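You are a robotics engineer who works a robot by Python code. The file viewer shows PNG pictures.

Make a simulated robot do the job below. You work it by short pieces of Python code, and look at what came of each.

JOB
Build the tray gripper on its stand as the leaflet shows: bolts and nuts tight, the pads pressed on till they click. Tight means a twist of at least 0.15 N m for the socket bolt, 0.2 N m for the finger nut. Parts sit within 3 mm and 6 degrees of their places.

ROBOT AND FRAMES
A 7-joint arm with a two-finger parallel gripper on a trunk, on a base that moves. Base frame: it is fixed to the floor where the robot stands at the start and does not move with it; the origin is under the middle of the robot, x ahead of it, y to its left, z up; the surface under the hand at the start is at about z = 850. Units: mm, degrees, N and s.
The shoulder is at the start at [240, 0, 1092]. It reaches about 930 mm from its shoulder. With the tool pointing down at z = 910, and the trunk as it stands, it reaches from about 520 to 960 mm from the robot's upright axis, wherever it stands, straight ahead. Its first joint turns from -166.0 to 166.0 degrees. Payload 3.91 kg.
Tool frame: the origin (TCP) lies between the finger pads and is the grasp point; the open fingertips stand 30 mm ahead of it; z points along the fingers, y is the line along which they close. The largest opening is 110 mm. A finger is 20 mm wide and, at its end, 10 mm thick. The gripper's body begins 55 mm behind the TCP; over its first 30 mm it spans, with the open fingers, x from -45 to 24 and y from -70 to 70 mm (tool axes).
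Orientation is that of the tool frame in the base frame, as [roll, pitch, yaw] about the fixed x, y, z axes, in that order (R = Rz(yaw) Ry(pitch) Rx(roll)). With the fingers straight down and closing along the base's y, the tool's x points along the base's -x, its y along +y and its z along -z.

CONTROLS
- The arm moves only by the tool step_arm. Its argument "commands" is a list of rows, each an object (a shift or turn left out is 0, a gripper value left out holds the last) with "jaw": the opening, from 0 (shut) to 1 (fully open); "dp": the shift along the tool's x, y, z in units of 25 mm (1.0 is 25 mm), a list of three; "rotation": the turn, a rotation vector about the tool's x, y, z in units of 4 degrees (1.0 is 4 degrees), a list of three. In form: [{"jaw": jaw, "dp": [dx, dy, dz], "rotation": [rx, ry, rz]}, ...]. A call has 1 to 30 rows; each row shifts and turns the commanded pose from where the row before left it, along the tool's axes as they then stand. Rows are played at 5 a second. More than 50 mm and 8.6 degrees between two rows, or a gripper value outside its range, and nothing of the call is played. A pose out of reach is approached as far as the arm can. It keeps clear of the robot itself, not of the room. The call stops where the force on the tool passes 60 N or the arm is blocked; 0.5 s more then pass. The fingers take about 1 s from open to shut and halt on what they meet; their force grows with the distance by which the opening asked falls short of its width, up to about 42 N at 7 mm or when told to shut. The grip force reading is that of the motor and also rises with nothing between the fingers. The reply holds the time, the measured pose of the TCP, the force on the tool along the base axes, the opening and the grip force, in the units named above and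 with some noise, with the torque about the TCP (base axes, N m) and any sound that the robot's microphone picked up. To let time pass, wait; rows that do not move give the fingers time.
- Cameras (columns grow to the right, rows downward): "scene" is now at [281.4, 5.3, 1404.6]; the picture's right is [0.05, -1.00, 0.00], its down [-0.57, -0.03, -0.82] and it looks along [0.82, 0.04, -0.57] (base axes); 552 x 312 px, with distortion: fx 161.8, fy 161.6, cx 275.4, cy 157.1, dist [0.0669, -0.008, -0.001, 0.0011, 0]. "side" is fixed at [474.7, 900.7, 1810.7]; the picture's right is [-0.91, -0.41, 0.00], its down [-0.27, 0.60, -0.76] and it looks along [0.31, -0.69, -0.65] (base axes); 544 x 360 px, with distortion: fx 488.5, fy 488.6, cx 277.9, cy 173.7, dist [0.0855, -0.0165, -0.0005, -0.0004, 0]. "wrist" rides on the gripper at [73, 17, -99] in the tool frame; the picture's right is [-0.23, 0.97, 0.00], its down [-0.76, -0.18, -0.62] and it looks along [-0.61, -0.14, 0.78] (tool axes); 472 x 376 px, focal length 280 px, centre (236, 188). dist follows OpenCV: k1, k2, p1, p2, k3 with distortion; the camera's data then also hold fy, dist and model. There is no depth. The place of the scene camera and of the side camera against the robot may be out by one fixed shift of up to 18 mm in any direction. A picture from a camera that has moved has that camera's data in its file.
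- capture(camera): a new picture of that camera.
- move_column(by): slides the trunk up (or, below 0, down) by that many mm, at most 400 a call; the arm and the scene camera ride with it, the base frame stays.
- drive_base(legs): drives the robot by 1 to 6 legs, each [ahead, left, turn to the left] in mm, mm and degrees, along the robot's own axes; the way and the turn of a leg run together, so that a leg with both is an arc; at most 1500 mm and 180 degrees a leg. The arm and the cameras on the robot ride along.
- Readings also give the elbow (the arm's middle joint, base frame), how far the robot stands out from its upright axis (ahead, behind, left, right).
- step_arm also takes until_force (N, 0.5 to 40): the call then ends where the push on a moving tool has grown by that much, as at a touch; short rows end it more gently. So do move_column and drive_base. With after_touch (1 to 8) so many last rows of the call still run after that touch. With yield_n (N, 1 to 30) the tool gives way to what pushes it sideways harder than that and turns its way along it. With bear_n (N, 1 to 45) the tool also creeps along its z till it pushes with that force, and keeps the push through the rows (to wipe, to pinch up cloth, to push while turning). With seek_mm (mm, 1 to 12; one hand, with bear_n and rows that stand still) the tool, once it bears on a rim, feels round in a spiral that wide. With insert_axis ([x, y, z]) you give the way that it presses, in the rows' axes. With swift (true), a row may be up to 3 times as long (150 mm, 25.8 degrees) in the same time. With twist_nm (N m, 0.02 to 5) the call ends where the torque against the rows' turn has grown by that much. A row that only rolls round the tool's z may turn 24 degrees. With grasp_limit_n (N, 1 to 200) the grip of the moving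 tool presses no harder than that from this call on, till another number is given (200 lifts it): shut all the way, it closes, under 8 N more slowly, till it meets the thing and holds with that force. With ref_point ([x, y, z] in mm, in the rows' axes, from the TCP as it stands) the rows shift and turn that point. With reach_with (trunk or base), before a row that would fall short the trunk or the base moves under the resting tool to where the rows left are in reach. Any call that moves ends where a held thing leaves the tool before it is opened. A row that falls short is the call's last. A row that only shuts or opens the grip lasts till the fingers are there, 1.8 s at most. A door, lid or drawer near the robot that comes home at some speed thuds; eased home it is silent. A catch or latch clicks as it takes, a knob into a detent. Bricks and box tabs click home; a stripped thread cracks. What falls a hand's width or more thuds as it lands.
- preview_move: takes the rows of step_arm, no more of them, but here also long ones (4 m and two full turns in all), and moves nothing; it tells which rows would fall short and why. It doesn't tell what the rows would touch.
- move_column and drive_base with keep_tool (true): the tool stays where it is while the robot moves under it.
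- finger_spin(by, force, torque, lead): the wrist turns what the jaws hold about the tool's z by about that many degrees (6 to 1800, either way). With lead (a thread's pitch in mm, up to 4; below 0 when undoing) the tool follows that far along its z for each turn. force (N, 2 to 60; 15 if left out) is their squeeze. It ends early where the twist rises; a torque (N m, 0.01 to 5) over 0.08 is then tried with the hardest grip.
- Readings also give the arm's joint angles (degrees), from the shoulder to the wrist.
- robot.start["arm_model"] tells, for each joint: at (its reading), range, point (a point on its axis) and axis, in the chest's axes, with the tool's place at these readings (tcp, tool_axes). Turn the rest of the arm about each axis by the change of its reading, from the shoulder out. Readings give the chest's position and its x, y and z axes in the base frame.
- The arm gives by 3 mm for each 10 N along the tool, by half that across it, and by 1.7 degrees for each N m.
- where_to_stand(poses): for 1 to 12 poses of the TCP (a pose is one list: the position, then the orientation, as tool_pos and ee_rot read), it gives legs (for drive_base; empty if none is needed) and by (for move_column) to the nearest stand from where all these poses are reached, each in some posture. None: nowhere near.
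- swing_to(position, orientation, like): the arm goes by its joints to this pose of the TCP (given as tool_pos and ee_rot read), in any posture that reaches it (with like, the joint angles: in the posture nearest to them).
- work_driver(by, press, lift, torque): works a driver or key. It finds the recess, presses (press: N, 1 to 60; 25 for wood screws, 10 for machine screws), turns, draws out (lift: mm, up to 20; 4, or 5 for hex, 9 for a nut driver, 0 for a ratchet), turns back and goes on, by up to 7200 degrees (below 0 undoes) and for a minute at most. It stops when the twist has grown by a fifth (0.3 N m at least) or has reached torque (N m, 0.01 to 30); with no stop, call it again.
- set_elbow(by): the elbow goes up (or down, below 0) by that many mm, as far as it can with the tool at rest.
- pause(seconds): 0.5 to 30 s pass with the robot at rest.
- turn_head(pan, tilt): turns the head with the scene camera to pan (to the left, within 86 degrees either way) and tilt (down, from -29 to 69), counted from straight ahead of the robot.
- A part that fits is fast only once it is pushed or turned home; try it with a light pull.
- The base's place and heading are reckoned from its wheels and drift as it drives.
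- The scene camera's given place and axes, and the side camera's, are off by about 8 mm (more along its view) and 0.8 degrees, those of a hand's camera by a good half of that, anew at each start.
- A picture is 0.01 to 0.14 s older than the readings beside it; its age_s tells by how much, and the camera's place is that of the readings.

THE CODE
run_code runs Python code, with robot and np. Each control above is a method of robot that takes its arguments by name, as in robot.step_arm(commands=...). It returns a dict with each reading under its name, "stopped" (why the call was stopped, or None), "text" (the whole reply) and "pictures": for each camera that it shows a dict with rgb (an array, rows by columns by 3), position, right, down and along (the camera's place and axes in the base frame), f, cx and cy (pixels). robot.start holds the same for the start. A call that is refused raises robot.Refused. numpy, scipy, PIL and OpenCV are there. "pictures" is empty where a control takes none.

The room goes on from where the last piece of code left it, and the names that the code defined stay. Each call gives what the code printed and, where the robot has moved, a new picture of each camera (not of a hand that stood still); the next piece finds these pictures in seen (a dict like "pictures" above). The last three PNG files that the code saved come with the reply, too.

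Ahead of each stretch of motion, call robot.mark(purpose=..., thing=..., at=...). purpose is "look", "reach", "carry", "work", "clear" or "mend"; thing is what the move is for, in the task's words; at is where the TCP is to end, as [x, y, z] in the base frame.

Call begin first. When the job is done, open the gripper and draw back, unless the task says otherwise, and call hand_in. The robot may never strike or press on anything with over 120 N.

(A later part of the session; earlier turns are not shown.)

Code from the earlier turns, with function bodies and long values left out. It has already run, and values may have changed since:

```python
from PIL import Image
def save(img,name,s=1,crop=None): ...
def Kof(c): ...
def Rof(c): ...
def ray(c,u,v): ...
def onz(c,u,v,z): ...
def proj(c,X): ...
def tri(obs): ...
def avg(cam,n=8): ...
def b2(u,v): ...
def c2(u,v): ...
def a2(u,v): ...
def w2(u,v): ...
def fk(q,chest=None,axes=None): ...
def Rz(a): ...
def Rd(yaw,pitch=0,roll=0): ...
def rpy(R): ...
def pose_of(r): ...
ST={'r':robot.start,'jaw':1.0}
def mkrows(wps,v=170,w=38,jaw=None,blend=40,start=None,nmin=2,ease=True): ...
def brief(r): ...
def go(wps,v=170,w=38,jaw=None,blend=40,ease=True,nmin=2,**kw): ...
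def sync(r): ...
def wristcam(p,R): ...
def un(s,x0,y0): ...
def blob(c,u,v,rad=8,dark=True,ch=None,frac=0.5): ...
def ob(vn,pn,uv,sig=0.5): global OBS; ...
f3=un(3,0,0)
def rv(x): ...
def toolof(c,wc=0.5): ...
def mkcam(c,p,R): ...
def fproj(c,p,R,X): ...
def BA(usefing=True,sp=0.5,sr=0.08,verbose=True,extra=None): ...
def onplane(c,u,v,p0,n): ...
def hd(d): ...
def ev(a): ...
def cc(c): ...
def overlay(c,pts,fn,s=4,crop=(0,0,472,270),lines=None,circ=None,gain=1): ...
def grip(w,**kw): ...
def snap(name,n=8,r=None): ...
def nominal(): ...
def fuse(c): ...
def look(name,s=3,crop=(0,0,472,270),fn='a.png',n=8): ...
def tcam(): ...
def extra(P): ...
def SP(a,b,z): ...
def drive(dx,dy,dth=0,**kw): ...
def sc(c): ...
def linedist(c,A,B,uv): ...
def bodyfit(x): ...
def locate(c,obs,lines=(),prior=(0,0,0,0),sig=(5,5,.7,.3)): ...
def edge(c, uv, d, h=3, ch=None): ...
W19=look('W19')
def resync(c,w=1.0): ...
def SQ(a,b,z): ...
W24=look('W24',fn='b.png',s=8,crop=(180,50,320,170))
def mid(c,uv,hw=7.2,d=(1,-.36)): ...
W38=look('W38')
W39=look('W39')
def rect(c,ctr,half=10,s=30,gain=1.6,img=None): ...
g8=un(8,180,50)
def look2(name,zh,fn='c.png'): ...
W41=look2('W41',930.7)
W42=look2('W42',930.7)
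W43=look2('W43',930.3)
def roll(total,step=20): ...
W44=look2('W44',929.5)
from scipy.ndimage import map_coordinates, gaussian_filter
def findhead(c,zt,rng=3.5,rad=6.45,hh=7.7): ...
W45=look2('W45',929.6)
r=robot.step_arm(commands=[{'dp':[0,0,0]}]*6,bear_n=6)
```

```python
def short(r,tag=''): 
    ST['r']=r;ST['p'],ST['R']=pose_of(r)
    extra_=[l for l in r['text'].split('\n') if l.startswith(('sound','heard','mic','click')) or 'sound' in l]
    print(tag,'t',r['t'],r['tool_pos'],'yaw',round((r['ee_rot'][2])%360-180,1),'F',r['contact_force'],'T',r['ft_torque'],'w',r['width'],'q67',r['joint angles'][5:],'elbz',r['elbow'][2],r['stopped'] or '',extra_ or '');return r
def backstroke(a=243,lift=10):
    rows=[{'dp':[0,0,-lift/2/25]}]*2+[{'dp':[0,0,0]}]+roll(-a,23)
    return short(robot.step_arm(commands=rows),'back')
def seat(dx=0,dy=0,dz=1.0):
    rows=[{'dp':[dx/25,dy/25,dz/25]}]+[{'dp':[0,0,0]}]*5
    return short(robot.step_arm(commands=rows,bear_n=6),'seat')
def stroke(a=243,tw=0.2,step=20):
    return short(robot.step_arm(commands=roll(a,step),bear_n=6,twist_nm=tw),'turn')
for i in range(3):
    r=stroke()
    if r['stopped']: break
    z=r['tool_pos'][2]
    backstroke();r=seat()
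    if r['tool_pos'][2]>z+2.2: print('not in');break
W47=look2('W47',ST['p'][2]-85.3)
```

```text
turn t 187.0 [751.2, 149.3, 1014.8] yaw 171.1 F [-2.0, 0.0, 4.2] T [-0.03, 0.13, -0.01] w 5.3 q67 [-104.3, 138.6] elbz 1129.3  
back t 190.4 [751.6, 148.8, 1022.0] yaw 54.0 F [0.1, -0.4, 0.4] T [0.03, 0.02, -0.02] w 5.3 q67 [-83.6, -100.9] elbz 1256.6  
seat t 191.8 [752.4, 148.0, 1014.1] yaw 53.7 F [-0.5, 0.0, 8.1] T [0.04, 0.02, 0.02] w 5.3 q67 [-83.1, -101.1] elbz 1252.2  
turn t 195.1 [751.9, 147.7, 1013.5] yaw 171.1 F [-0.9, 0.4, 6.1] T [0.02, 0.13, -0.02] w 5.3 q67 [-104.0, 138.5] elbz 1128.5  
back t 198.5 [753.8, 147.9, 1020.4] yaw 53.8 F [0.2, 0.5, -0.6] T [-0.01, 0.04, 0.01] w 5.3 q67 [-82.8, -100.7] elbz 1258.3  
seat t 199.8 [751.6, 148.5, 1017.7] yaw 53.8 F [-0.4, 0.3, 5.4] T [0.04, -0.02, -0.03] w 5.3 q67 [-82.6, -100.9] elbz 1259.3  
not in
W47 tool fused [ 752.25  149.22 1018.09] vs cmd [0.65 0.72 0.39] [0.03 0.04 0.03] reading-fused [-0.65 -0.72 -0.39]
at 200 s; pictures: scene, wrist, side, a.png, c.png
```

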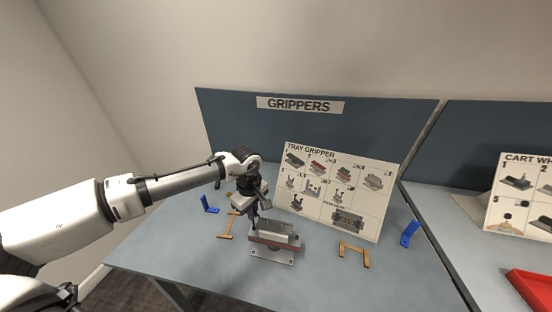

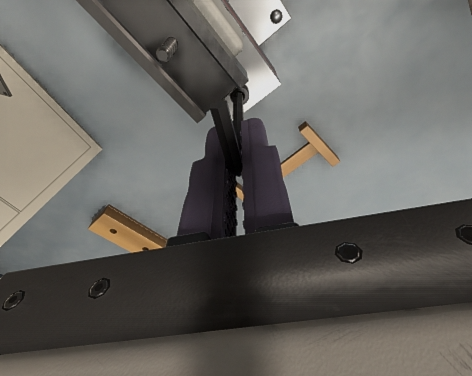

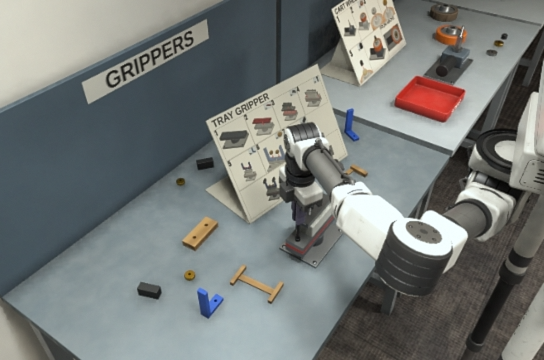

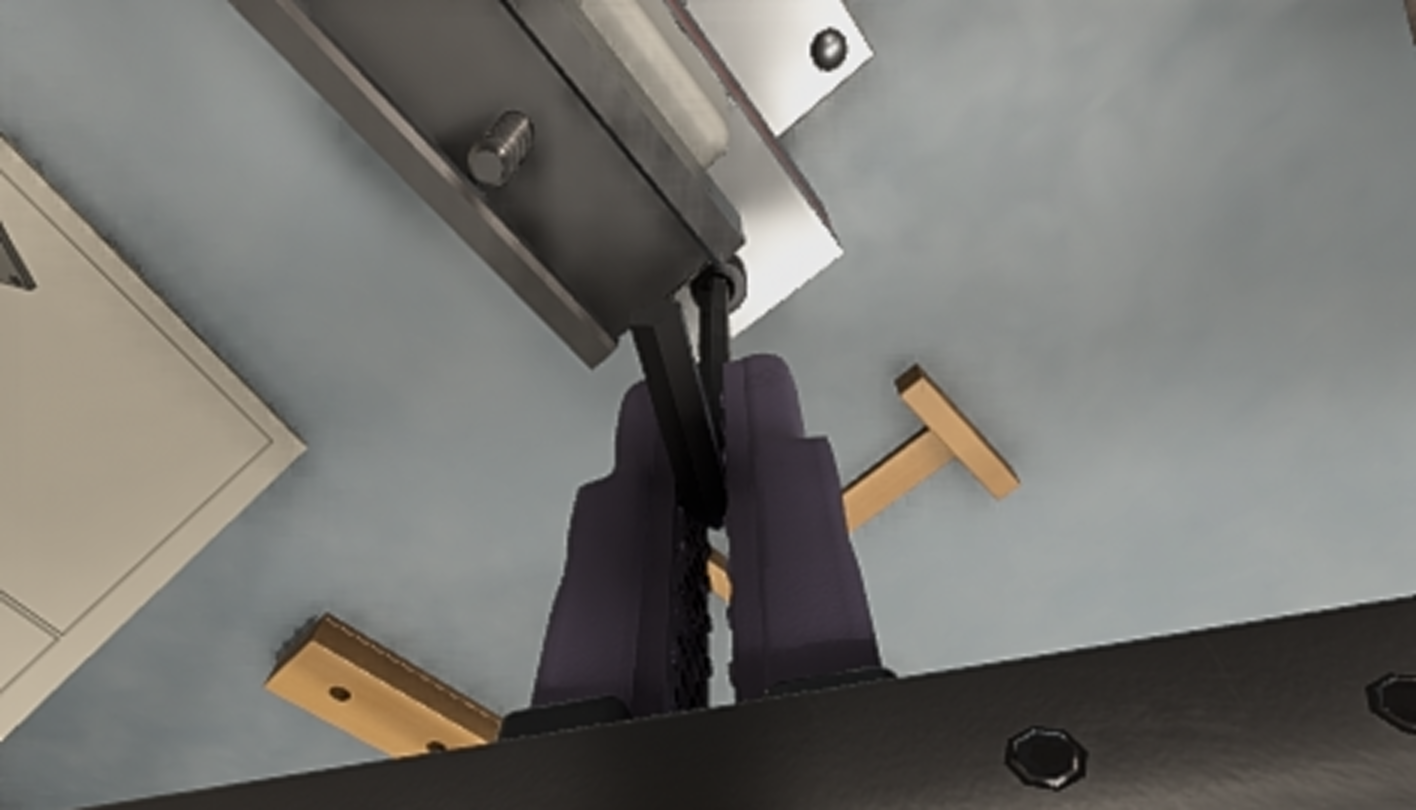

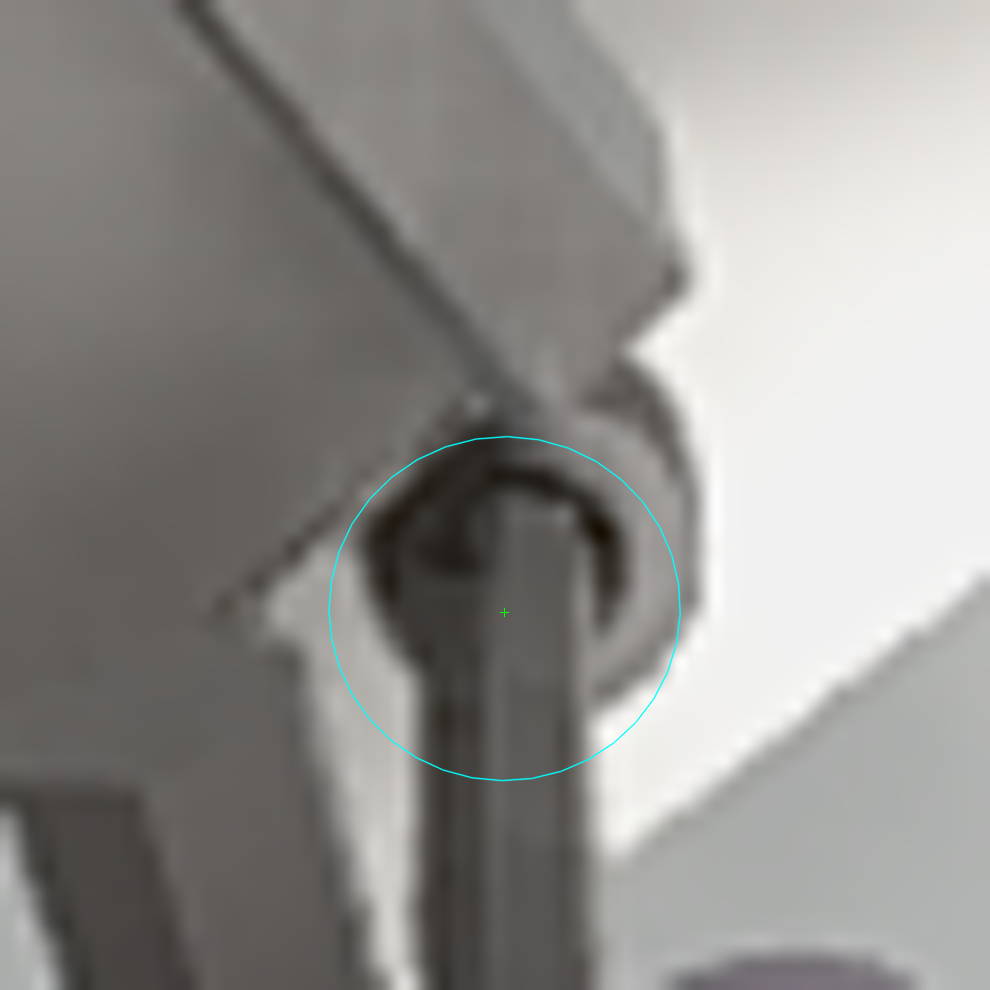

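```python
def slide(dx,dy):
    rows=[{'dp':[dx/50,dy/50,0]}]*2+[{'dp':[0,0,0]}]*4
    return short(robot.step_arm(commands=rows,bear_n=4),'slide')
r=slide(0.1,1.2)
if r['tool_pos'][2]<1016:
  for i in range(3):
    r=stroke()
    if r['stopped']: break
    z=r['tool_pos'][2]
    backstroke();r=seat(0,-0.3 if i==0 else 0)
    if r['tool_pos'][2]>z+2.2: print('not in');break
W48=look2('W48',ST['p'][2]-90)
```

```text
slide t 201.3 [752.3, 148.6, 1015.5] yaw 53.7 F [0.7, 0.6, -0.2] T [0.03, -0.02, 0.0] w 5.3 q67 [-82.5, -100.9] elbz 1257.4  
turn t 204.8 [751.0, 147.9, 1012.6] yaw 170.7 F [-0.4, 1.6, 4.9] T [0.07, -0.03, -0.02] w 5.3 q67 [-103.5, 138.8] elbz 1132.0  
back t 208.2 [751.2, 150.3, 1019.9] yaw 53.9 F [0.6, -0.2, 0.4] T [0.0, -0.03, -0.01] w 5.3 q67 [-82.7, -100.5] elbz 1257.3  
seat t 209.6 [752.9, 149.9, 1013.4] yaw 53.7 F [-0.2, 0.0, 6.3] T [0.02, 0.03, 0.02] w 5.3 q67 [-82.2, -100.7] elbz 1254.0  
turn t 212.9 [750.2, 148.9, 1011.1] yaw 171.2 F [0.3, 0.8, 4.8] T [0.13, 0.04, 0.0] w 5.3 q67 [-103.0, 138.6] elbz 1132.3  
back t 216.4 [751.6, 148.7, 1018.6] yaw 53.8 F [0.3, 0.1, -0.7] T [0.01, -0.02, 0.01] w 5.3 q67 [-82.4, -100.6] elbz 1258.9  
seat t 217.8 [751.6, 148.9, 1010.7] yaw 53.8 F [0.1, 0.4, 6.3] T [0.06, -0.02, -0.03] w 5.3 q67 [-82.0, -100.9] elbz 1255.7  
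turn t 220.1 [751.3, 149.0, 1010.3] yaw -77.8 F [-0.5, 0.4, 0.5] T [0.08, 0.11, -0.22] w 5.4 q67 [-96.7, 28.0] elbz 1168.7 stopped in row 9: the torque grew by the amount asked; the commanded pose is now the measured one 
W48 tool fused [ 751.47  148.5  1010.78] vs cmd [ 0.17 -0.5   0.48] [-0.02  0.03 -0.02] reading-fused [-0.17  0.5  -0.48]
at 220 s; pictures: scene, wrist, side, a.png, c.png
```

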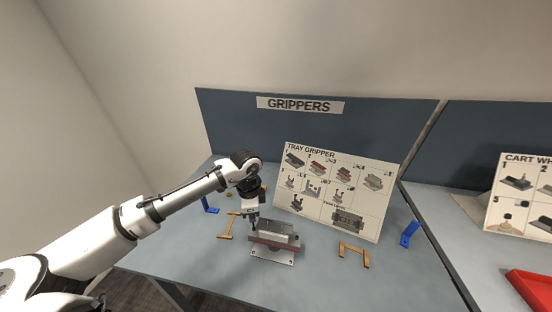

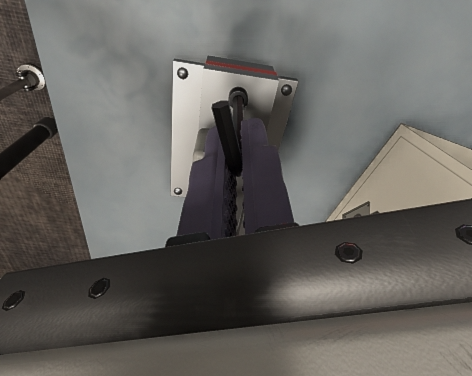

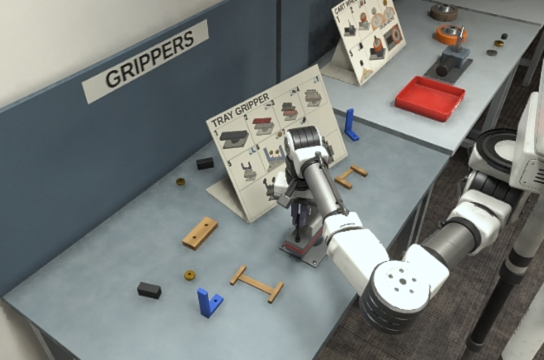

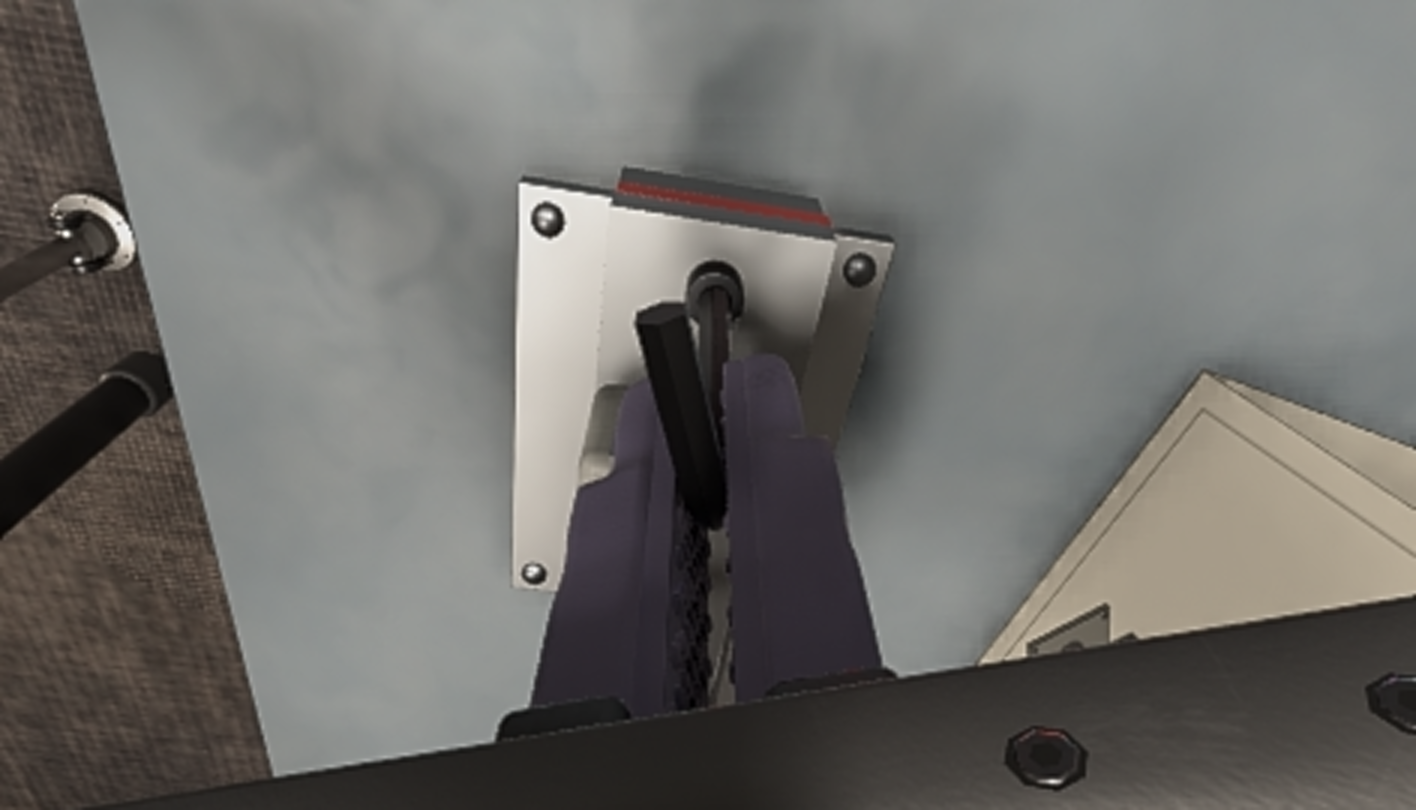

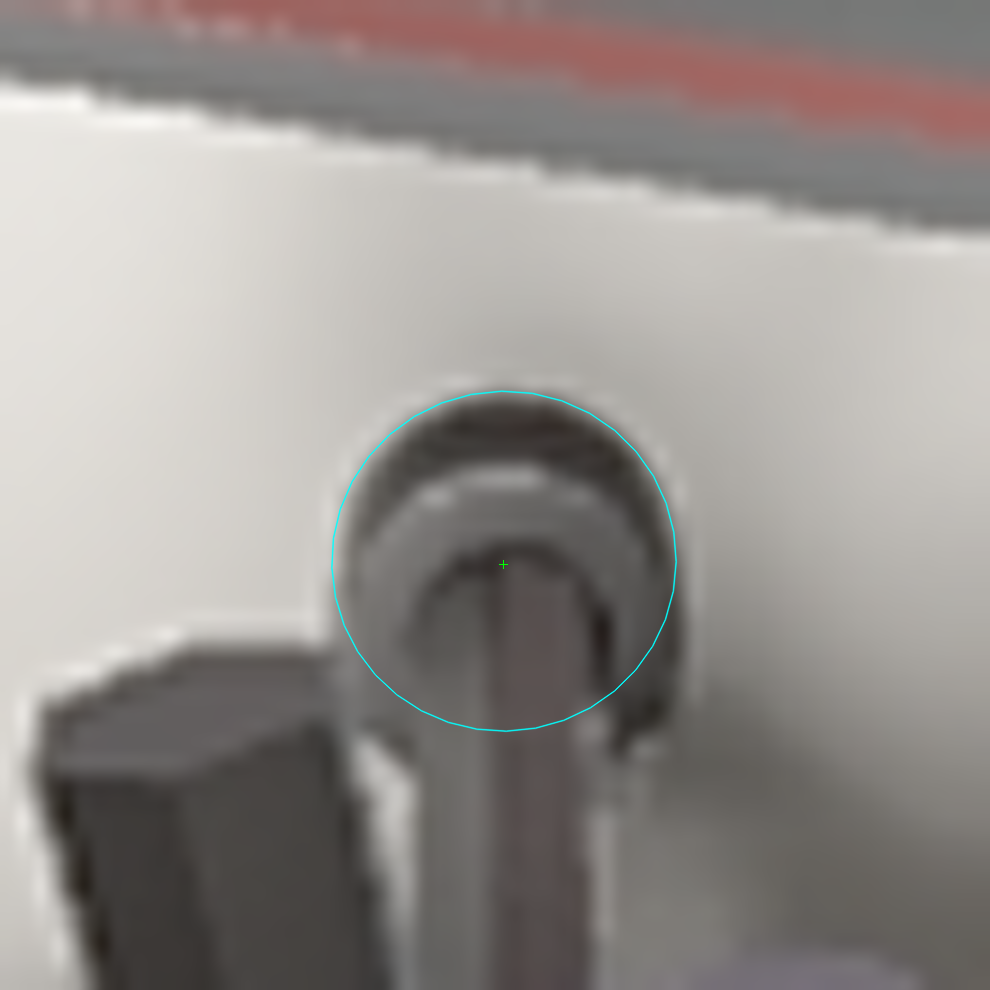

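```python
def tighten(goal=0.35,first=6,step=2,maxa=40,bear=4):
    tot=0;a=first
    while tot<maxa:
        n=max(1,int(round(a/2.5)))
        kw={'bear_n':bear} if bear else {}
        r=short(robot.step_arm(commands=[{'rotation':[0,0,a/n/4]}]*n,**kw),'tight');tot+=a
        if r['ft_torque'][2]>goal or r['stopped']: break
        a=step if r['ft_torque'][2]>0.1 else 2*step
    return r
r=tighten(0.36,first=10,step=2.5)
W49=look2('W49',ST['p'][2]-85)
```

```text
tight t 221.4 [751.5, 148.8, 1010.2] yaw -87.4 F [-0.1, 1.4, 4.5] T [0.2, 0.1, 0.07] w 5.4 q67 [-97.5, 37.6] elbz 1166.8  
tight t 222.3 [751.5, 148.8, 1010.2] yaw -92.2 F [0.1, -1.3, 2.7] T [0.13, 0.1, 0.22] w 5.4 q67 [-97.7, 42.3] elbz 1165.0  
tight t 222.9 [751.6, 148.9, 1010.2] yaw -94.3 F [-0.2, -1.3, 5.4] T [0.05, -0.12, 0.38] w 5.5 q67 [-97.7, 44.3] elbz 1164.2  
W49 tool fused [ 751.24  148.67 1010.13] vs cmd [-0.36 -0.23 -0.07] [ 0.04 -0.03  0.08] reading-fused [0.36 0.23 0.07]
at 223 s; pictures: scene, wrist, side, a.png, c.png
```

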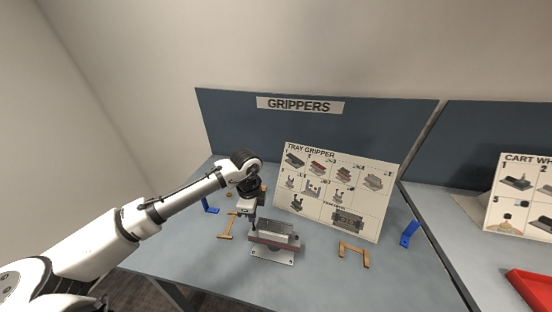

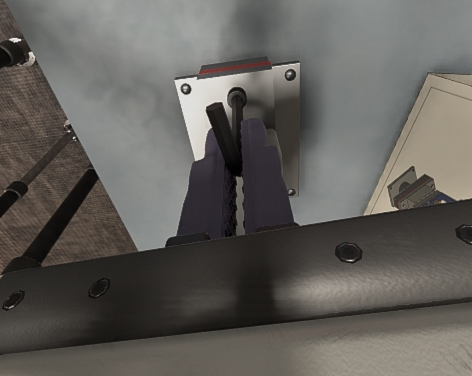

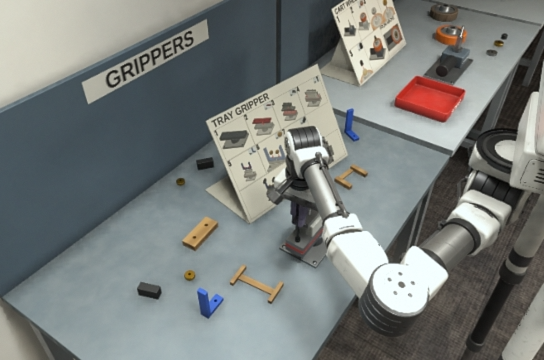

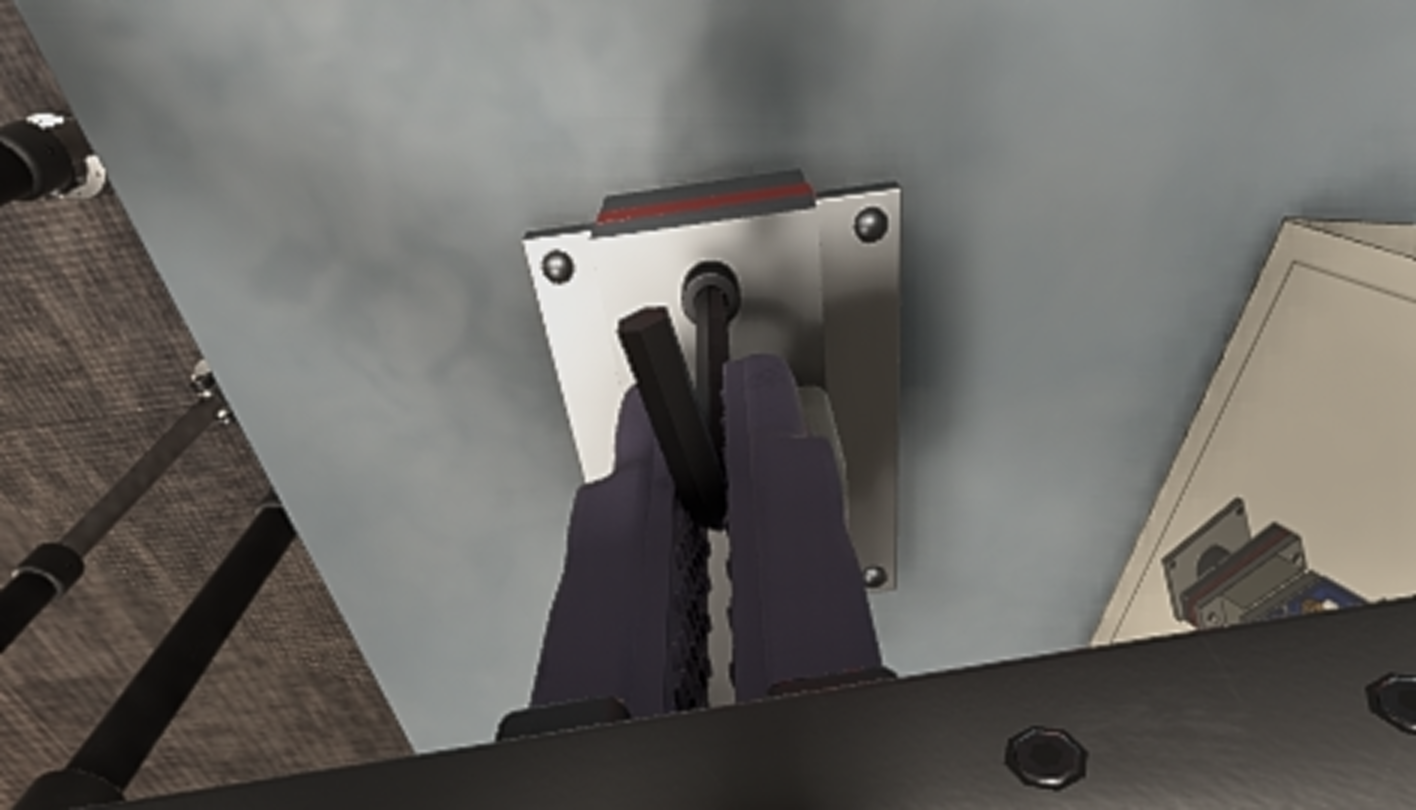

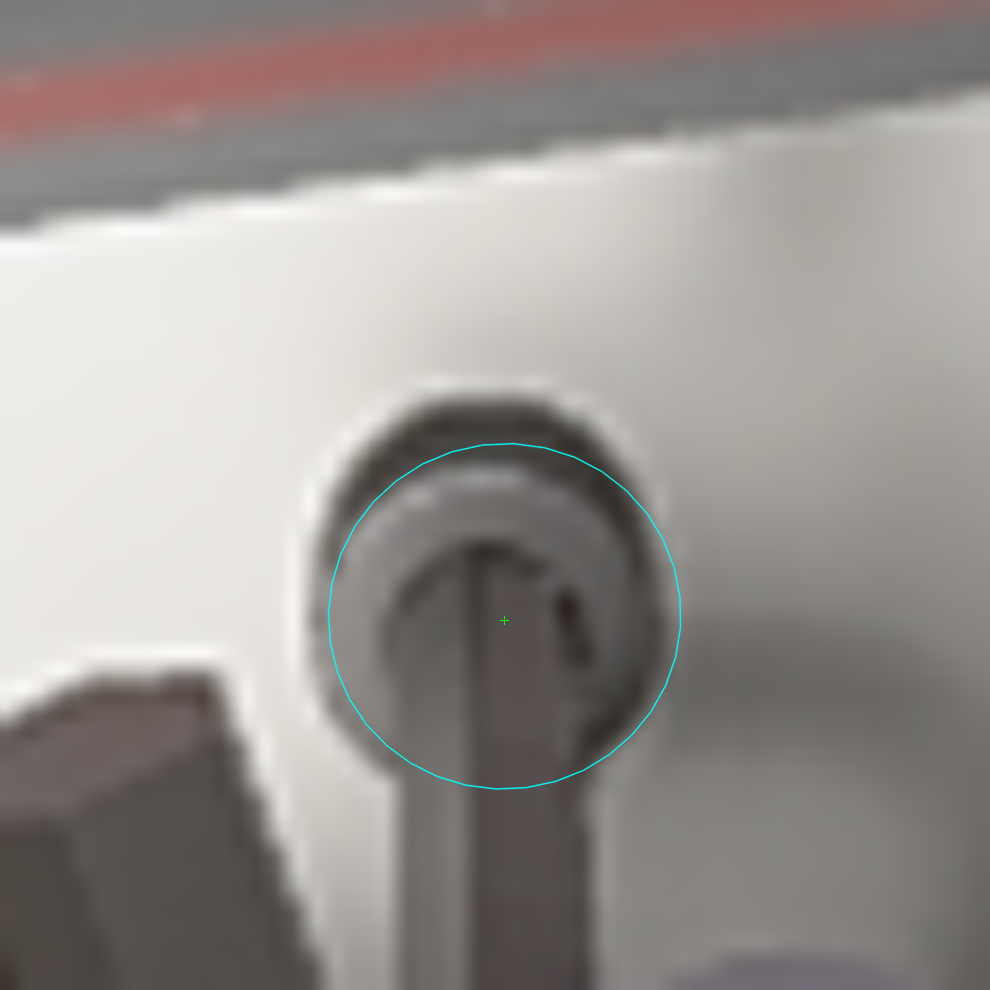

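```python
r=short(robot.step_arm(commands=[{'rotation':[0,0,-3/4]}]*2+[{'dp':[0,0,-2/25]},{'dp':[0,0,-6/25]},{'dp':[0,0,-8/25]}]))
robot.mark(purpose='carry',thing='hex key',at=[724.6,-0.2,1027])
W50=look('W50',fn='b.png',s=8,crop=(180,40,300,150));resync(W50)
r=go([(SQ(74,-46,1036),Rd(-62)),(SQ(-74,-46,1040),Rd(15)),(np.array([724.8,-0.3,1033]),Rd(42)),(np.array([724.8,-0.3,1027]),None,30)],v=120,w=41,blend=14)
W51=look2('W51',932.4);print(findhead(W51,W51['p'][2]-932.4))
ims=[rect(W19,onz(W19,*f3(712,399),885.8),s=25,gain=2),rect(W24,onz(W24,*g8(504,632),932.7),s=25)]
Image.fromarray(np.hstack(ims)).save('a.png')
```

```text
t 224.2 [751.2, 148.1, 1024.2] yaw -89.5 F [0.2, -0.1, -0.6] T [0.01, 0.01, 0.02] w 5.4 q67 [-98.7, 39.5] elbz 1166.8  
W50 tool fused [ 750.88  148.4  1023.89] vs cmd [-0.32  0.3  -0.31] [ 0.03 -0.08  0.06] reading-fused [ 0.32 -0.3   0.31]
t 228.7 pos [726.0, -1.4, 1027.3] rot [179.6, 0.1, -137.8] F [-0.6, 0.5, -0.4] T [0.0, -0.01, 0.02] w 5.4 g 42.0 
  q [-57.2, 105.6, 83.6, 130.0, -106.0, -85.1, -114.9] elb [588.2, 332.8, 1253.8] base [133.4, 57.1, 0.3] chest z 1155.4 stopped: None
  >> joints allow a turn about the tool's z of: [290.0, -60.0]
  err [ 1.2 -1.1  0.3] [0.36 0.19 0.2 ]
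W51 tool fused [ 726.43   -0.66 1027.95] vs cmd [ 1.63 -0.36  0.95] [0.35 0.15 0.15] reading-fused [-0.43 -0.74 -0.65]
(array([0.15, 0.45]), np.float64(0.7163260047179056))
at 229 s; pictures: scene, wrist, side, b.png, c.png, a.png
```

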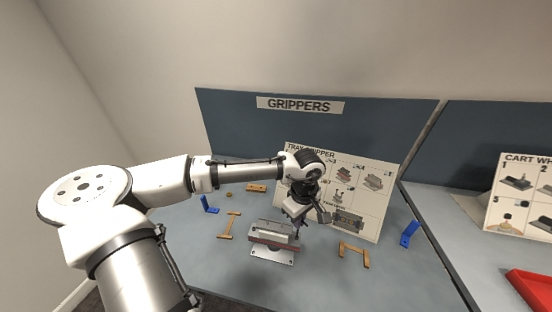

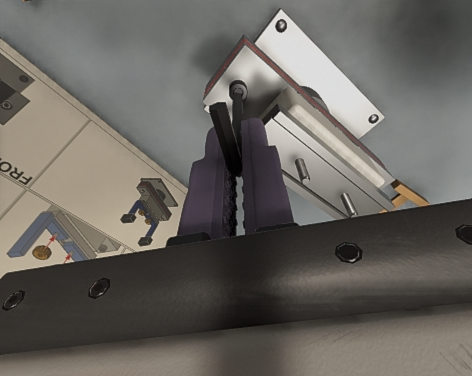

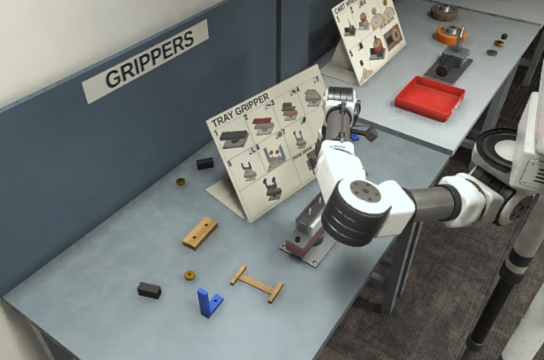

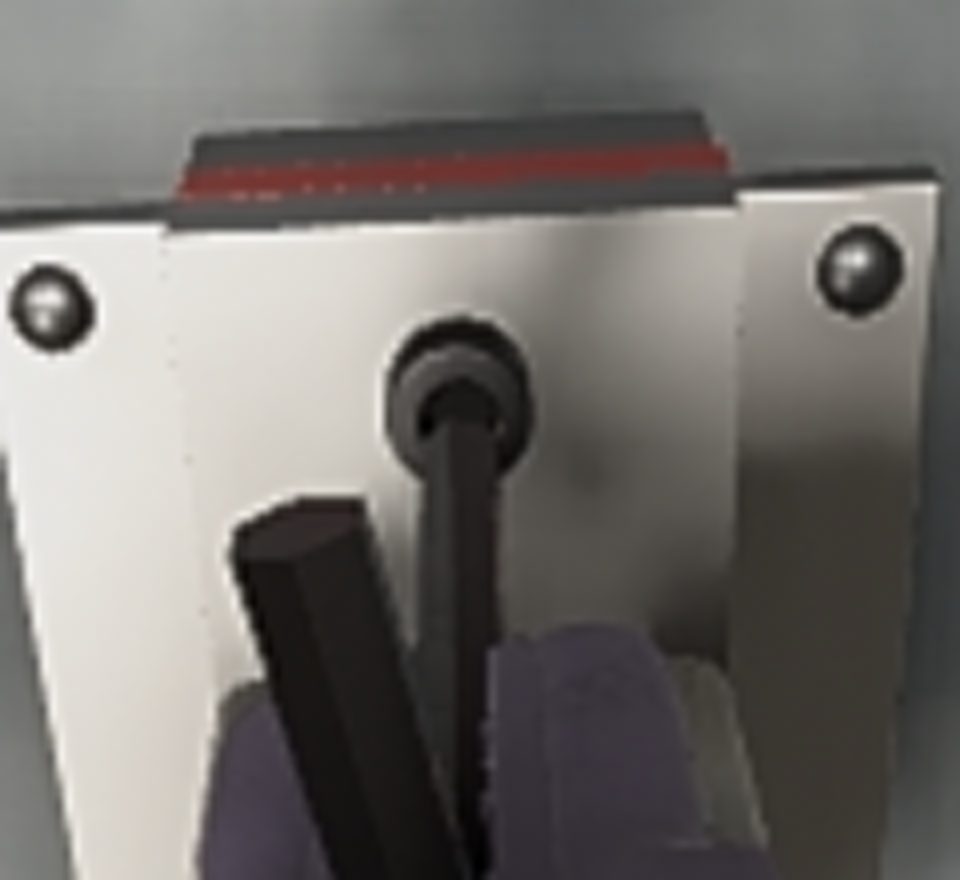

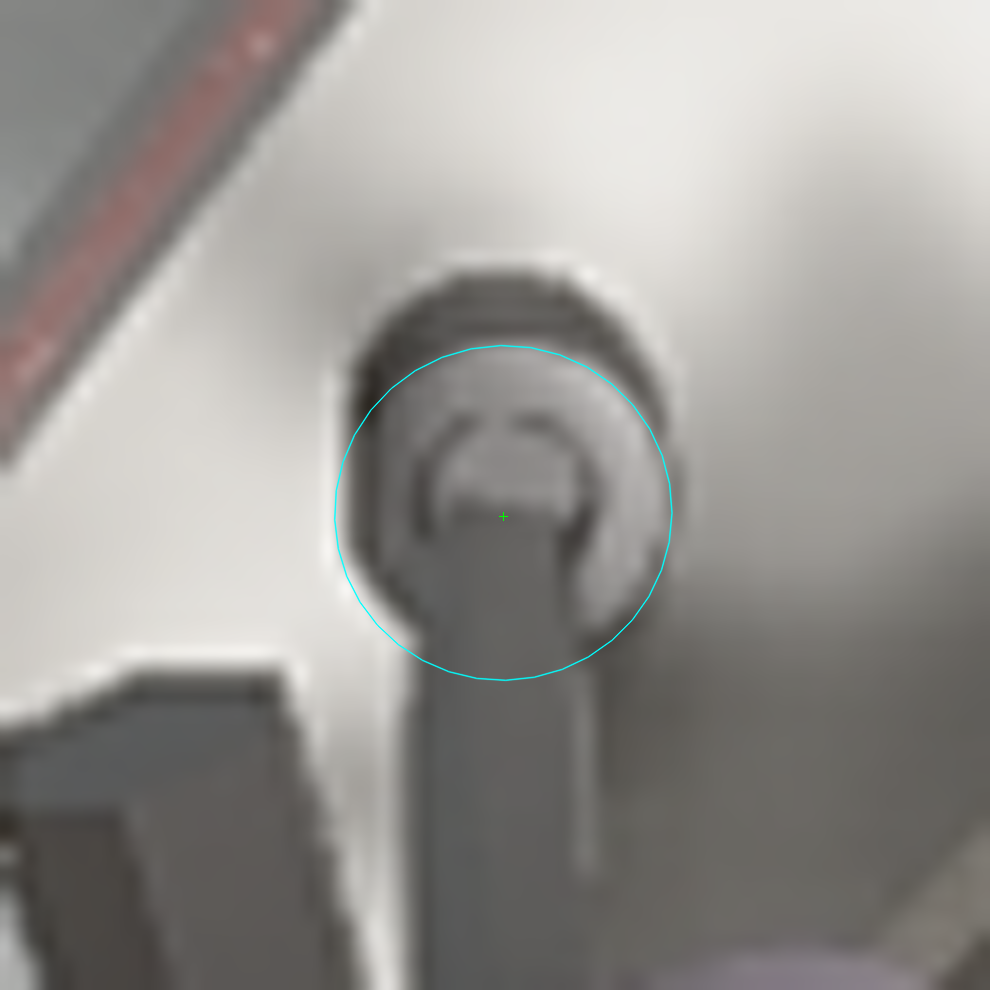

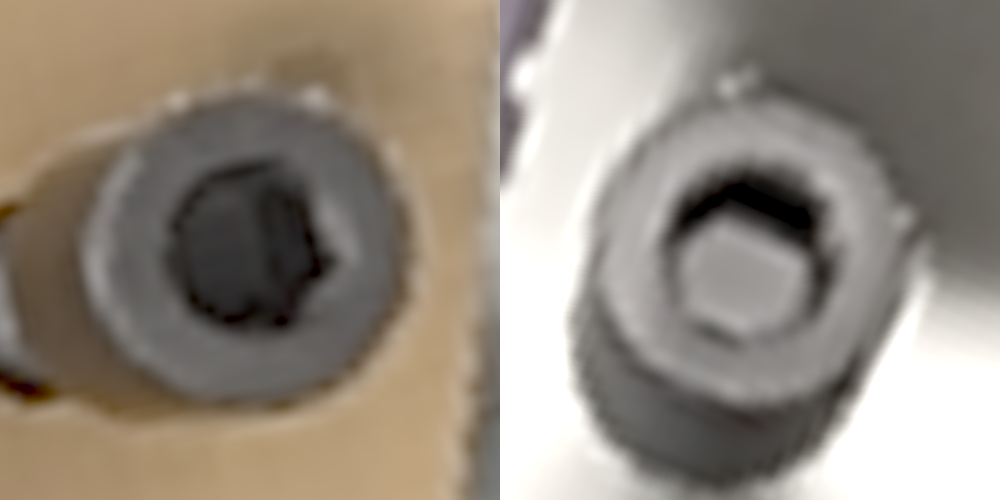

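```python
robot.mark(purpose='work',thing='socket bolt',at=[724.8,-0.3,1010.3])
TOFF=np.array([0,-0.25])
def quick():
    c=avg('wrist',6);c['tp'],c['tR']=pose_of(ST['r']);fuse(c);return c
def reseat(ztop):
    c=quick();e,s=findhead(c,c['p'][2]-ztop);e=e-TOFF;gap=c['p'][2]-90-ztop;print('  off',e,round(s,2),'gap',round(gap,1))
    if s<.5 or np.abs(e).max()>3: return False
    if np.linalg.norm(e)>.5 or gap>3: short(robot.step_arm(commands=[{'dp':[float(e[0]*.8/25),float(e[1]*.8/25),float(max(0,gap-1.5)/25)]}]),'aim');r=seat(0,0,0)
    else: r=seat(0,0,.5)
    for k in range(2):
        if r['tool_pos'][2]<ztop+90-2.3: return True
        c=quick();e,s=findhead(c,89.8);e=e-TOFF;print('  rim off',e,round(s,2))
        if s<.5 or np.abs(e).max()>3 or np.linalg.norm(e)<.35: return False
        r=slide(float(e[0]),float(e[1]))
    return r['tool_pos'][2]<ztop+90-1.8
ztop=932.5;turned=0
ok=reseat(ztop)
if ok:
  for i in range(3):
    r=stroke(240);turned+=240;ztop-=240/360*1.25
    if r['stopped']: break
    backstroke(241)
    if not reseat(ztop): print('not in');break
W52=look2('W52',ztop);print(ztop,turned)
```

```text
off [0.15 0.7 ] 0.72 gap 5.5
aim t 229.2 [726.1, -0.9, 1024.2] yaw 42.2 F [-0.6, -1.2, -0.7] T [0.03, 0.0, -0.01] w 5.4 q67 [-84.9, -114.8] elbz 1254.4  
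seat t 230.6 [726.3, 0.0, 1021.5] yaw 42.2 F [-0.1, 0.6, 6.2] T [0.02, -0.03, 0.01] w 5.4 q67 [-84.7, -115.0] elbz 1252.3  
  rim off [0.9 0.1] 0.74
slide t 232.0 [725.4, -0.4, 1021.4] yaw 42.1 F [0.0, 0.7, 1.9] T [0.0, -0.02, 0.01] w 5.3 q67 [-84.7, -115.1] elbz 1252.3  
  rim off [ 0.3  -0.35] 0.69
slide t 233.4 [725.5, -0.7, 1021.4] yaw 42.3 F [0.4, 0.2, 2.8] T [0.06, -0.05, -0.02] w 5.3 q67 [-84.8, -115.2] elbz 1252.5  
W52 tool fused [ 725.1    -0.38 1021.41] vs cmd [-0.4   0.32  0.01] [-0.05  0.06 -0.11] reading-fused [ 0.4  -0.32 -0.01]
932.5 0
at 233 s; pictures: scene, wrist, side, a.png, c.png
```

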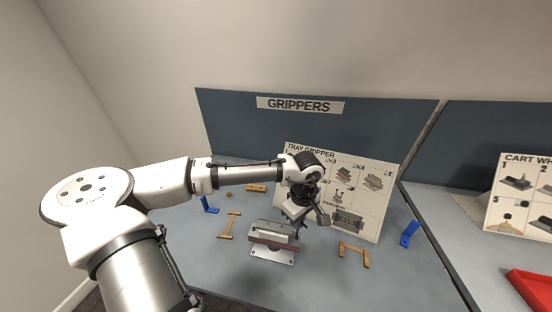

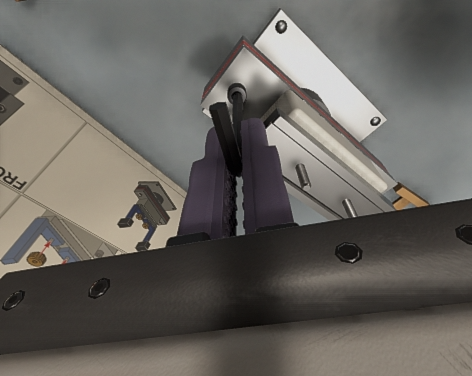

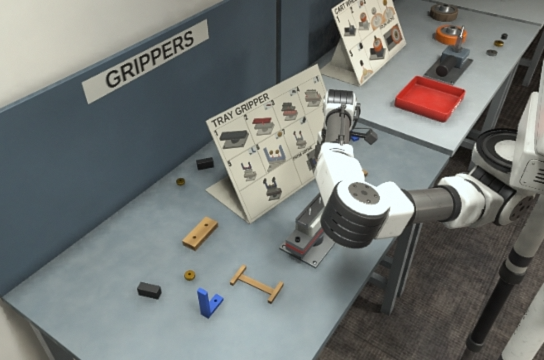

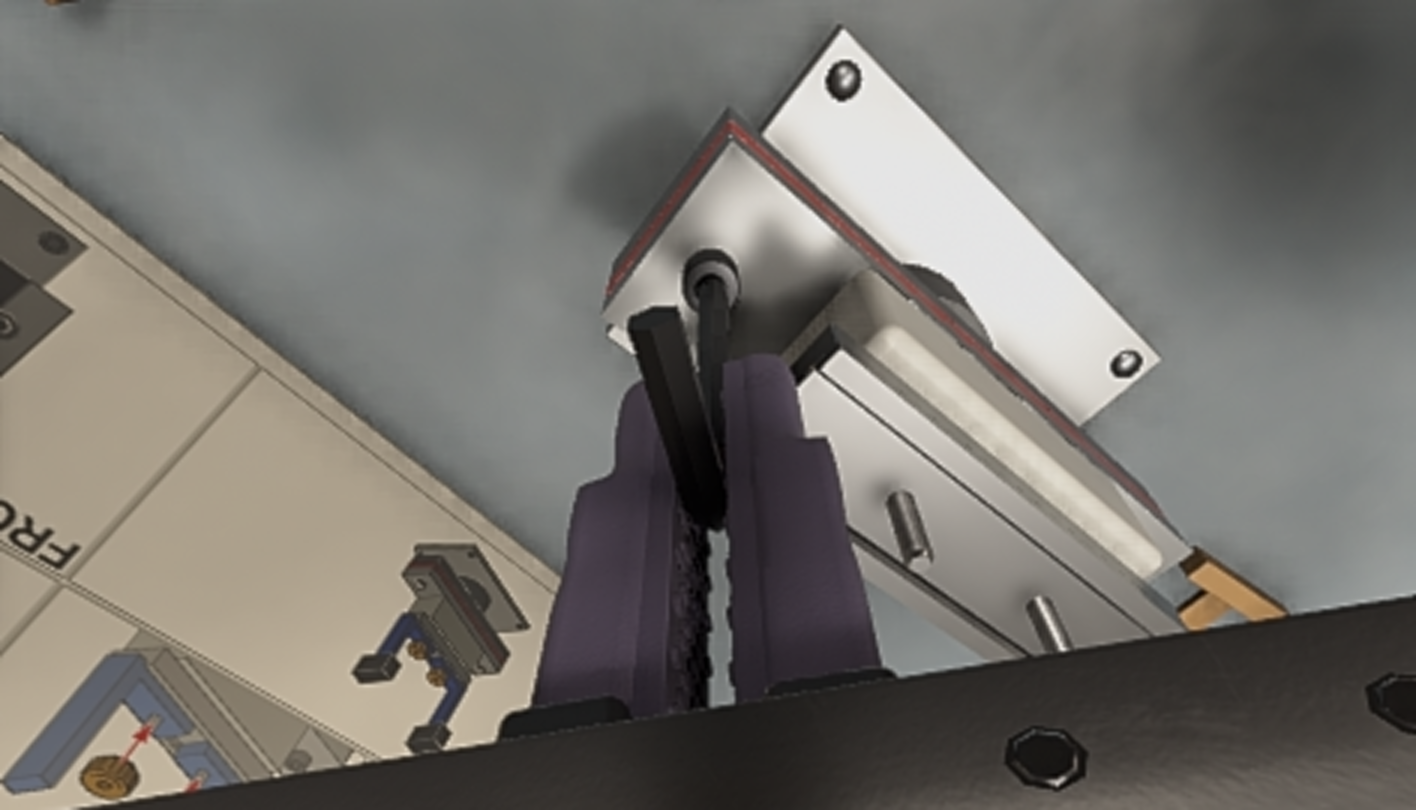

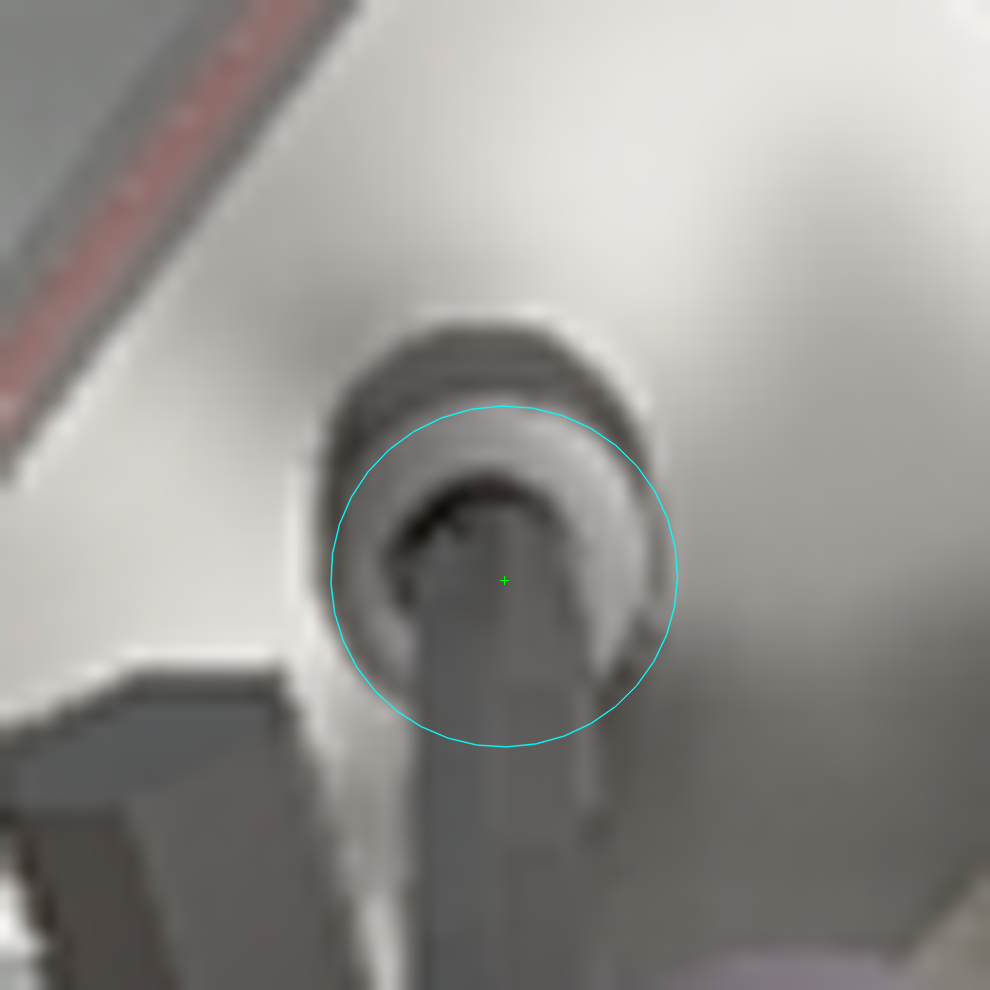

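```python
rows=[{'dp':[0.2/25,-0.25/25,0],'rotation':[0,0,-2.5/4]}]*2+[{'rotation':[0,0,-2.5/4]}]*2+[{'dp':[0,0,0]}]*3
r=short(robot.step_arm(commands=rows,bear_n=3))
W53=look2('W53',ztop-.7);print(findhead(W53,W53['p'][2]-ztop+.7))
```

```text
t 235.0 [725.1, -0.8, 1021.0] yaw 52.2 F [-0.6, 0.0, 2.0] T [0.06, 0.0, -0.01] w 5.3 q67 [-83.8, -125.2] elbz 1254.1  
W53 tool fused [ 725.05   -0.4  1019.93] vs cmd [-0.05  0.4  -1.07] [0.01 0.07 0.  ] reading-fused [ 0.05 -0.4   1.07]
(array([-0.05,  0.15]), np.float64(0.68333665563826))
at 235 s; pictures: scene, wrist, side, a.png, c.png
```

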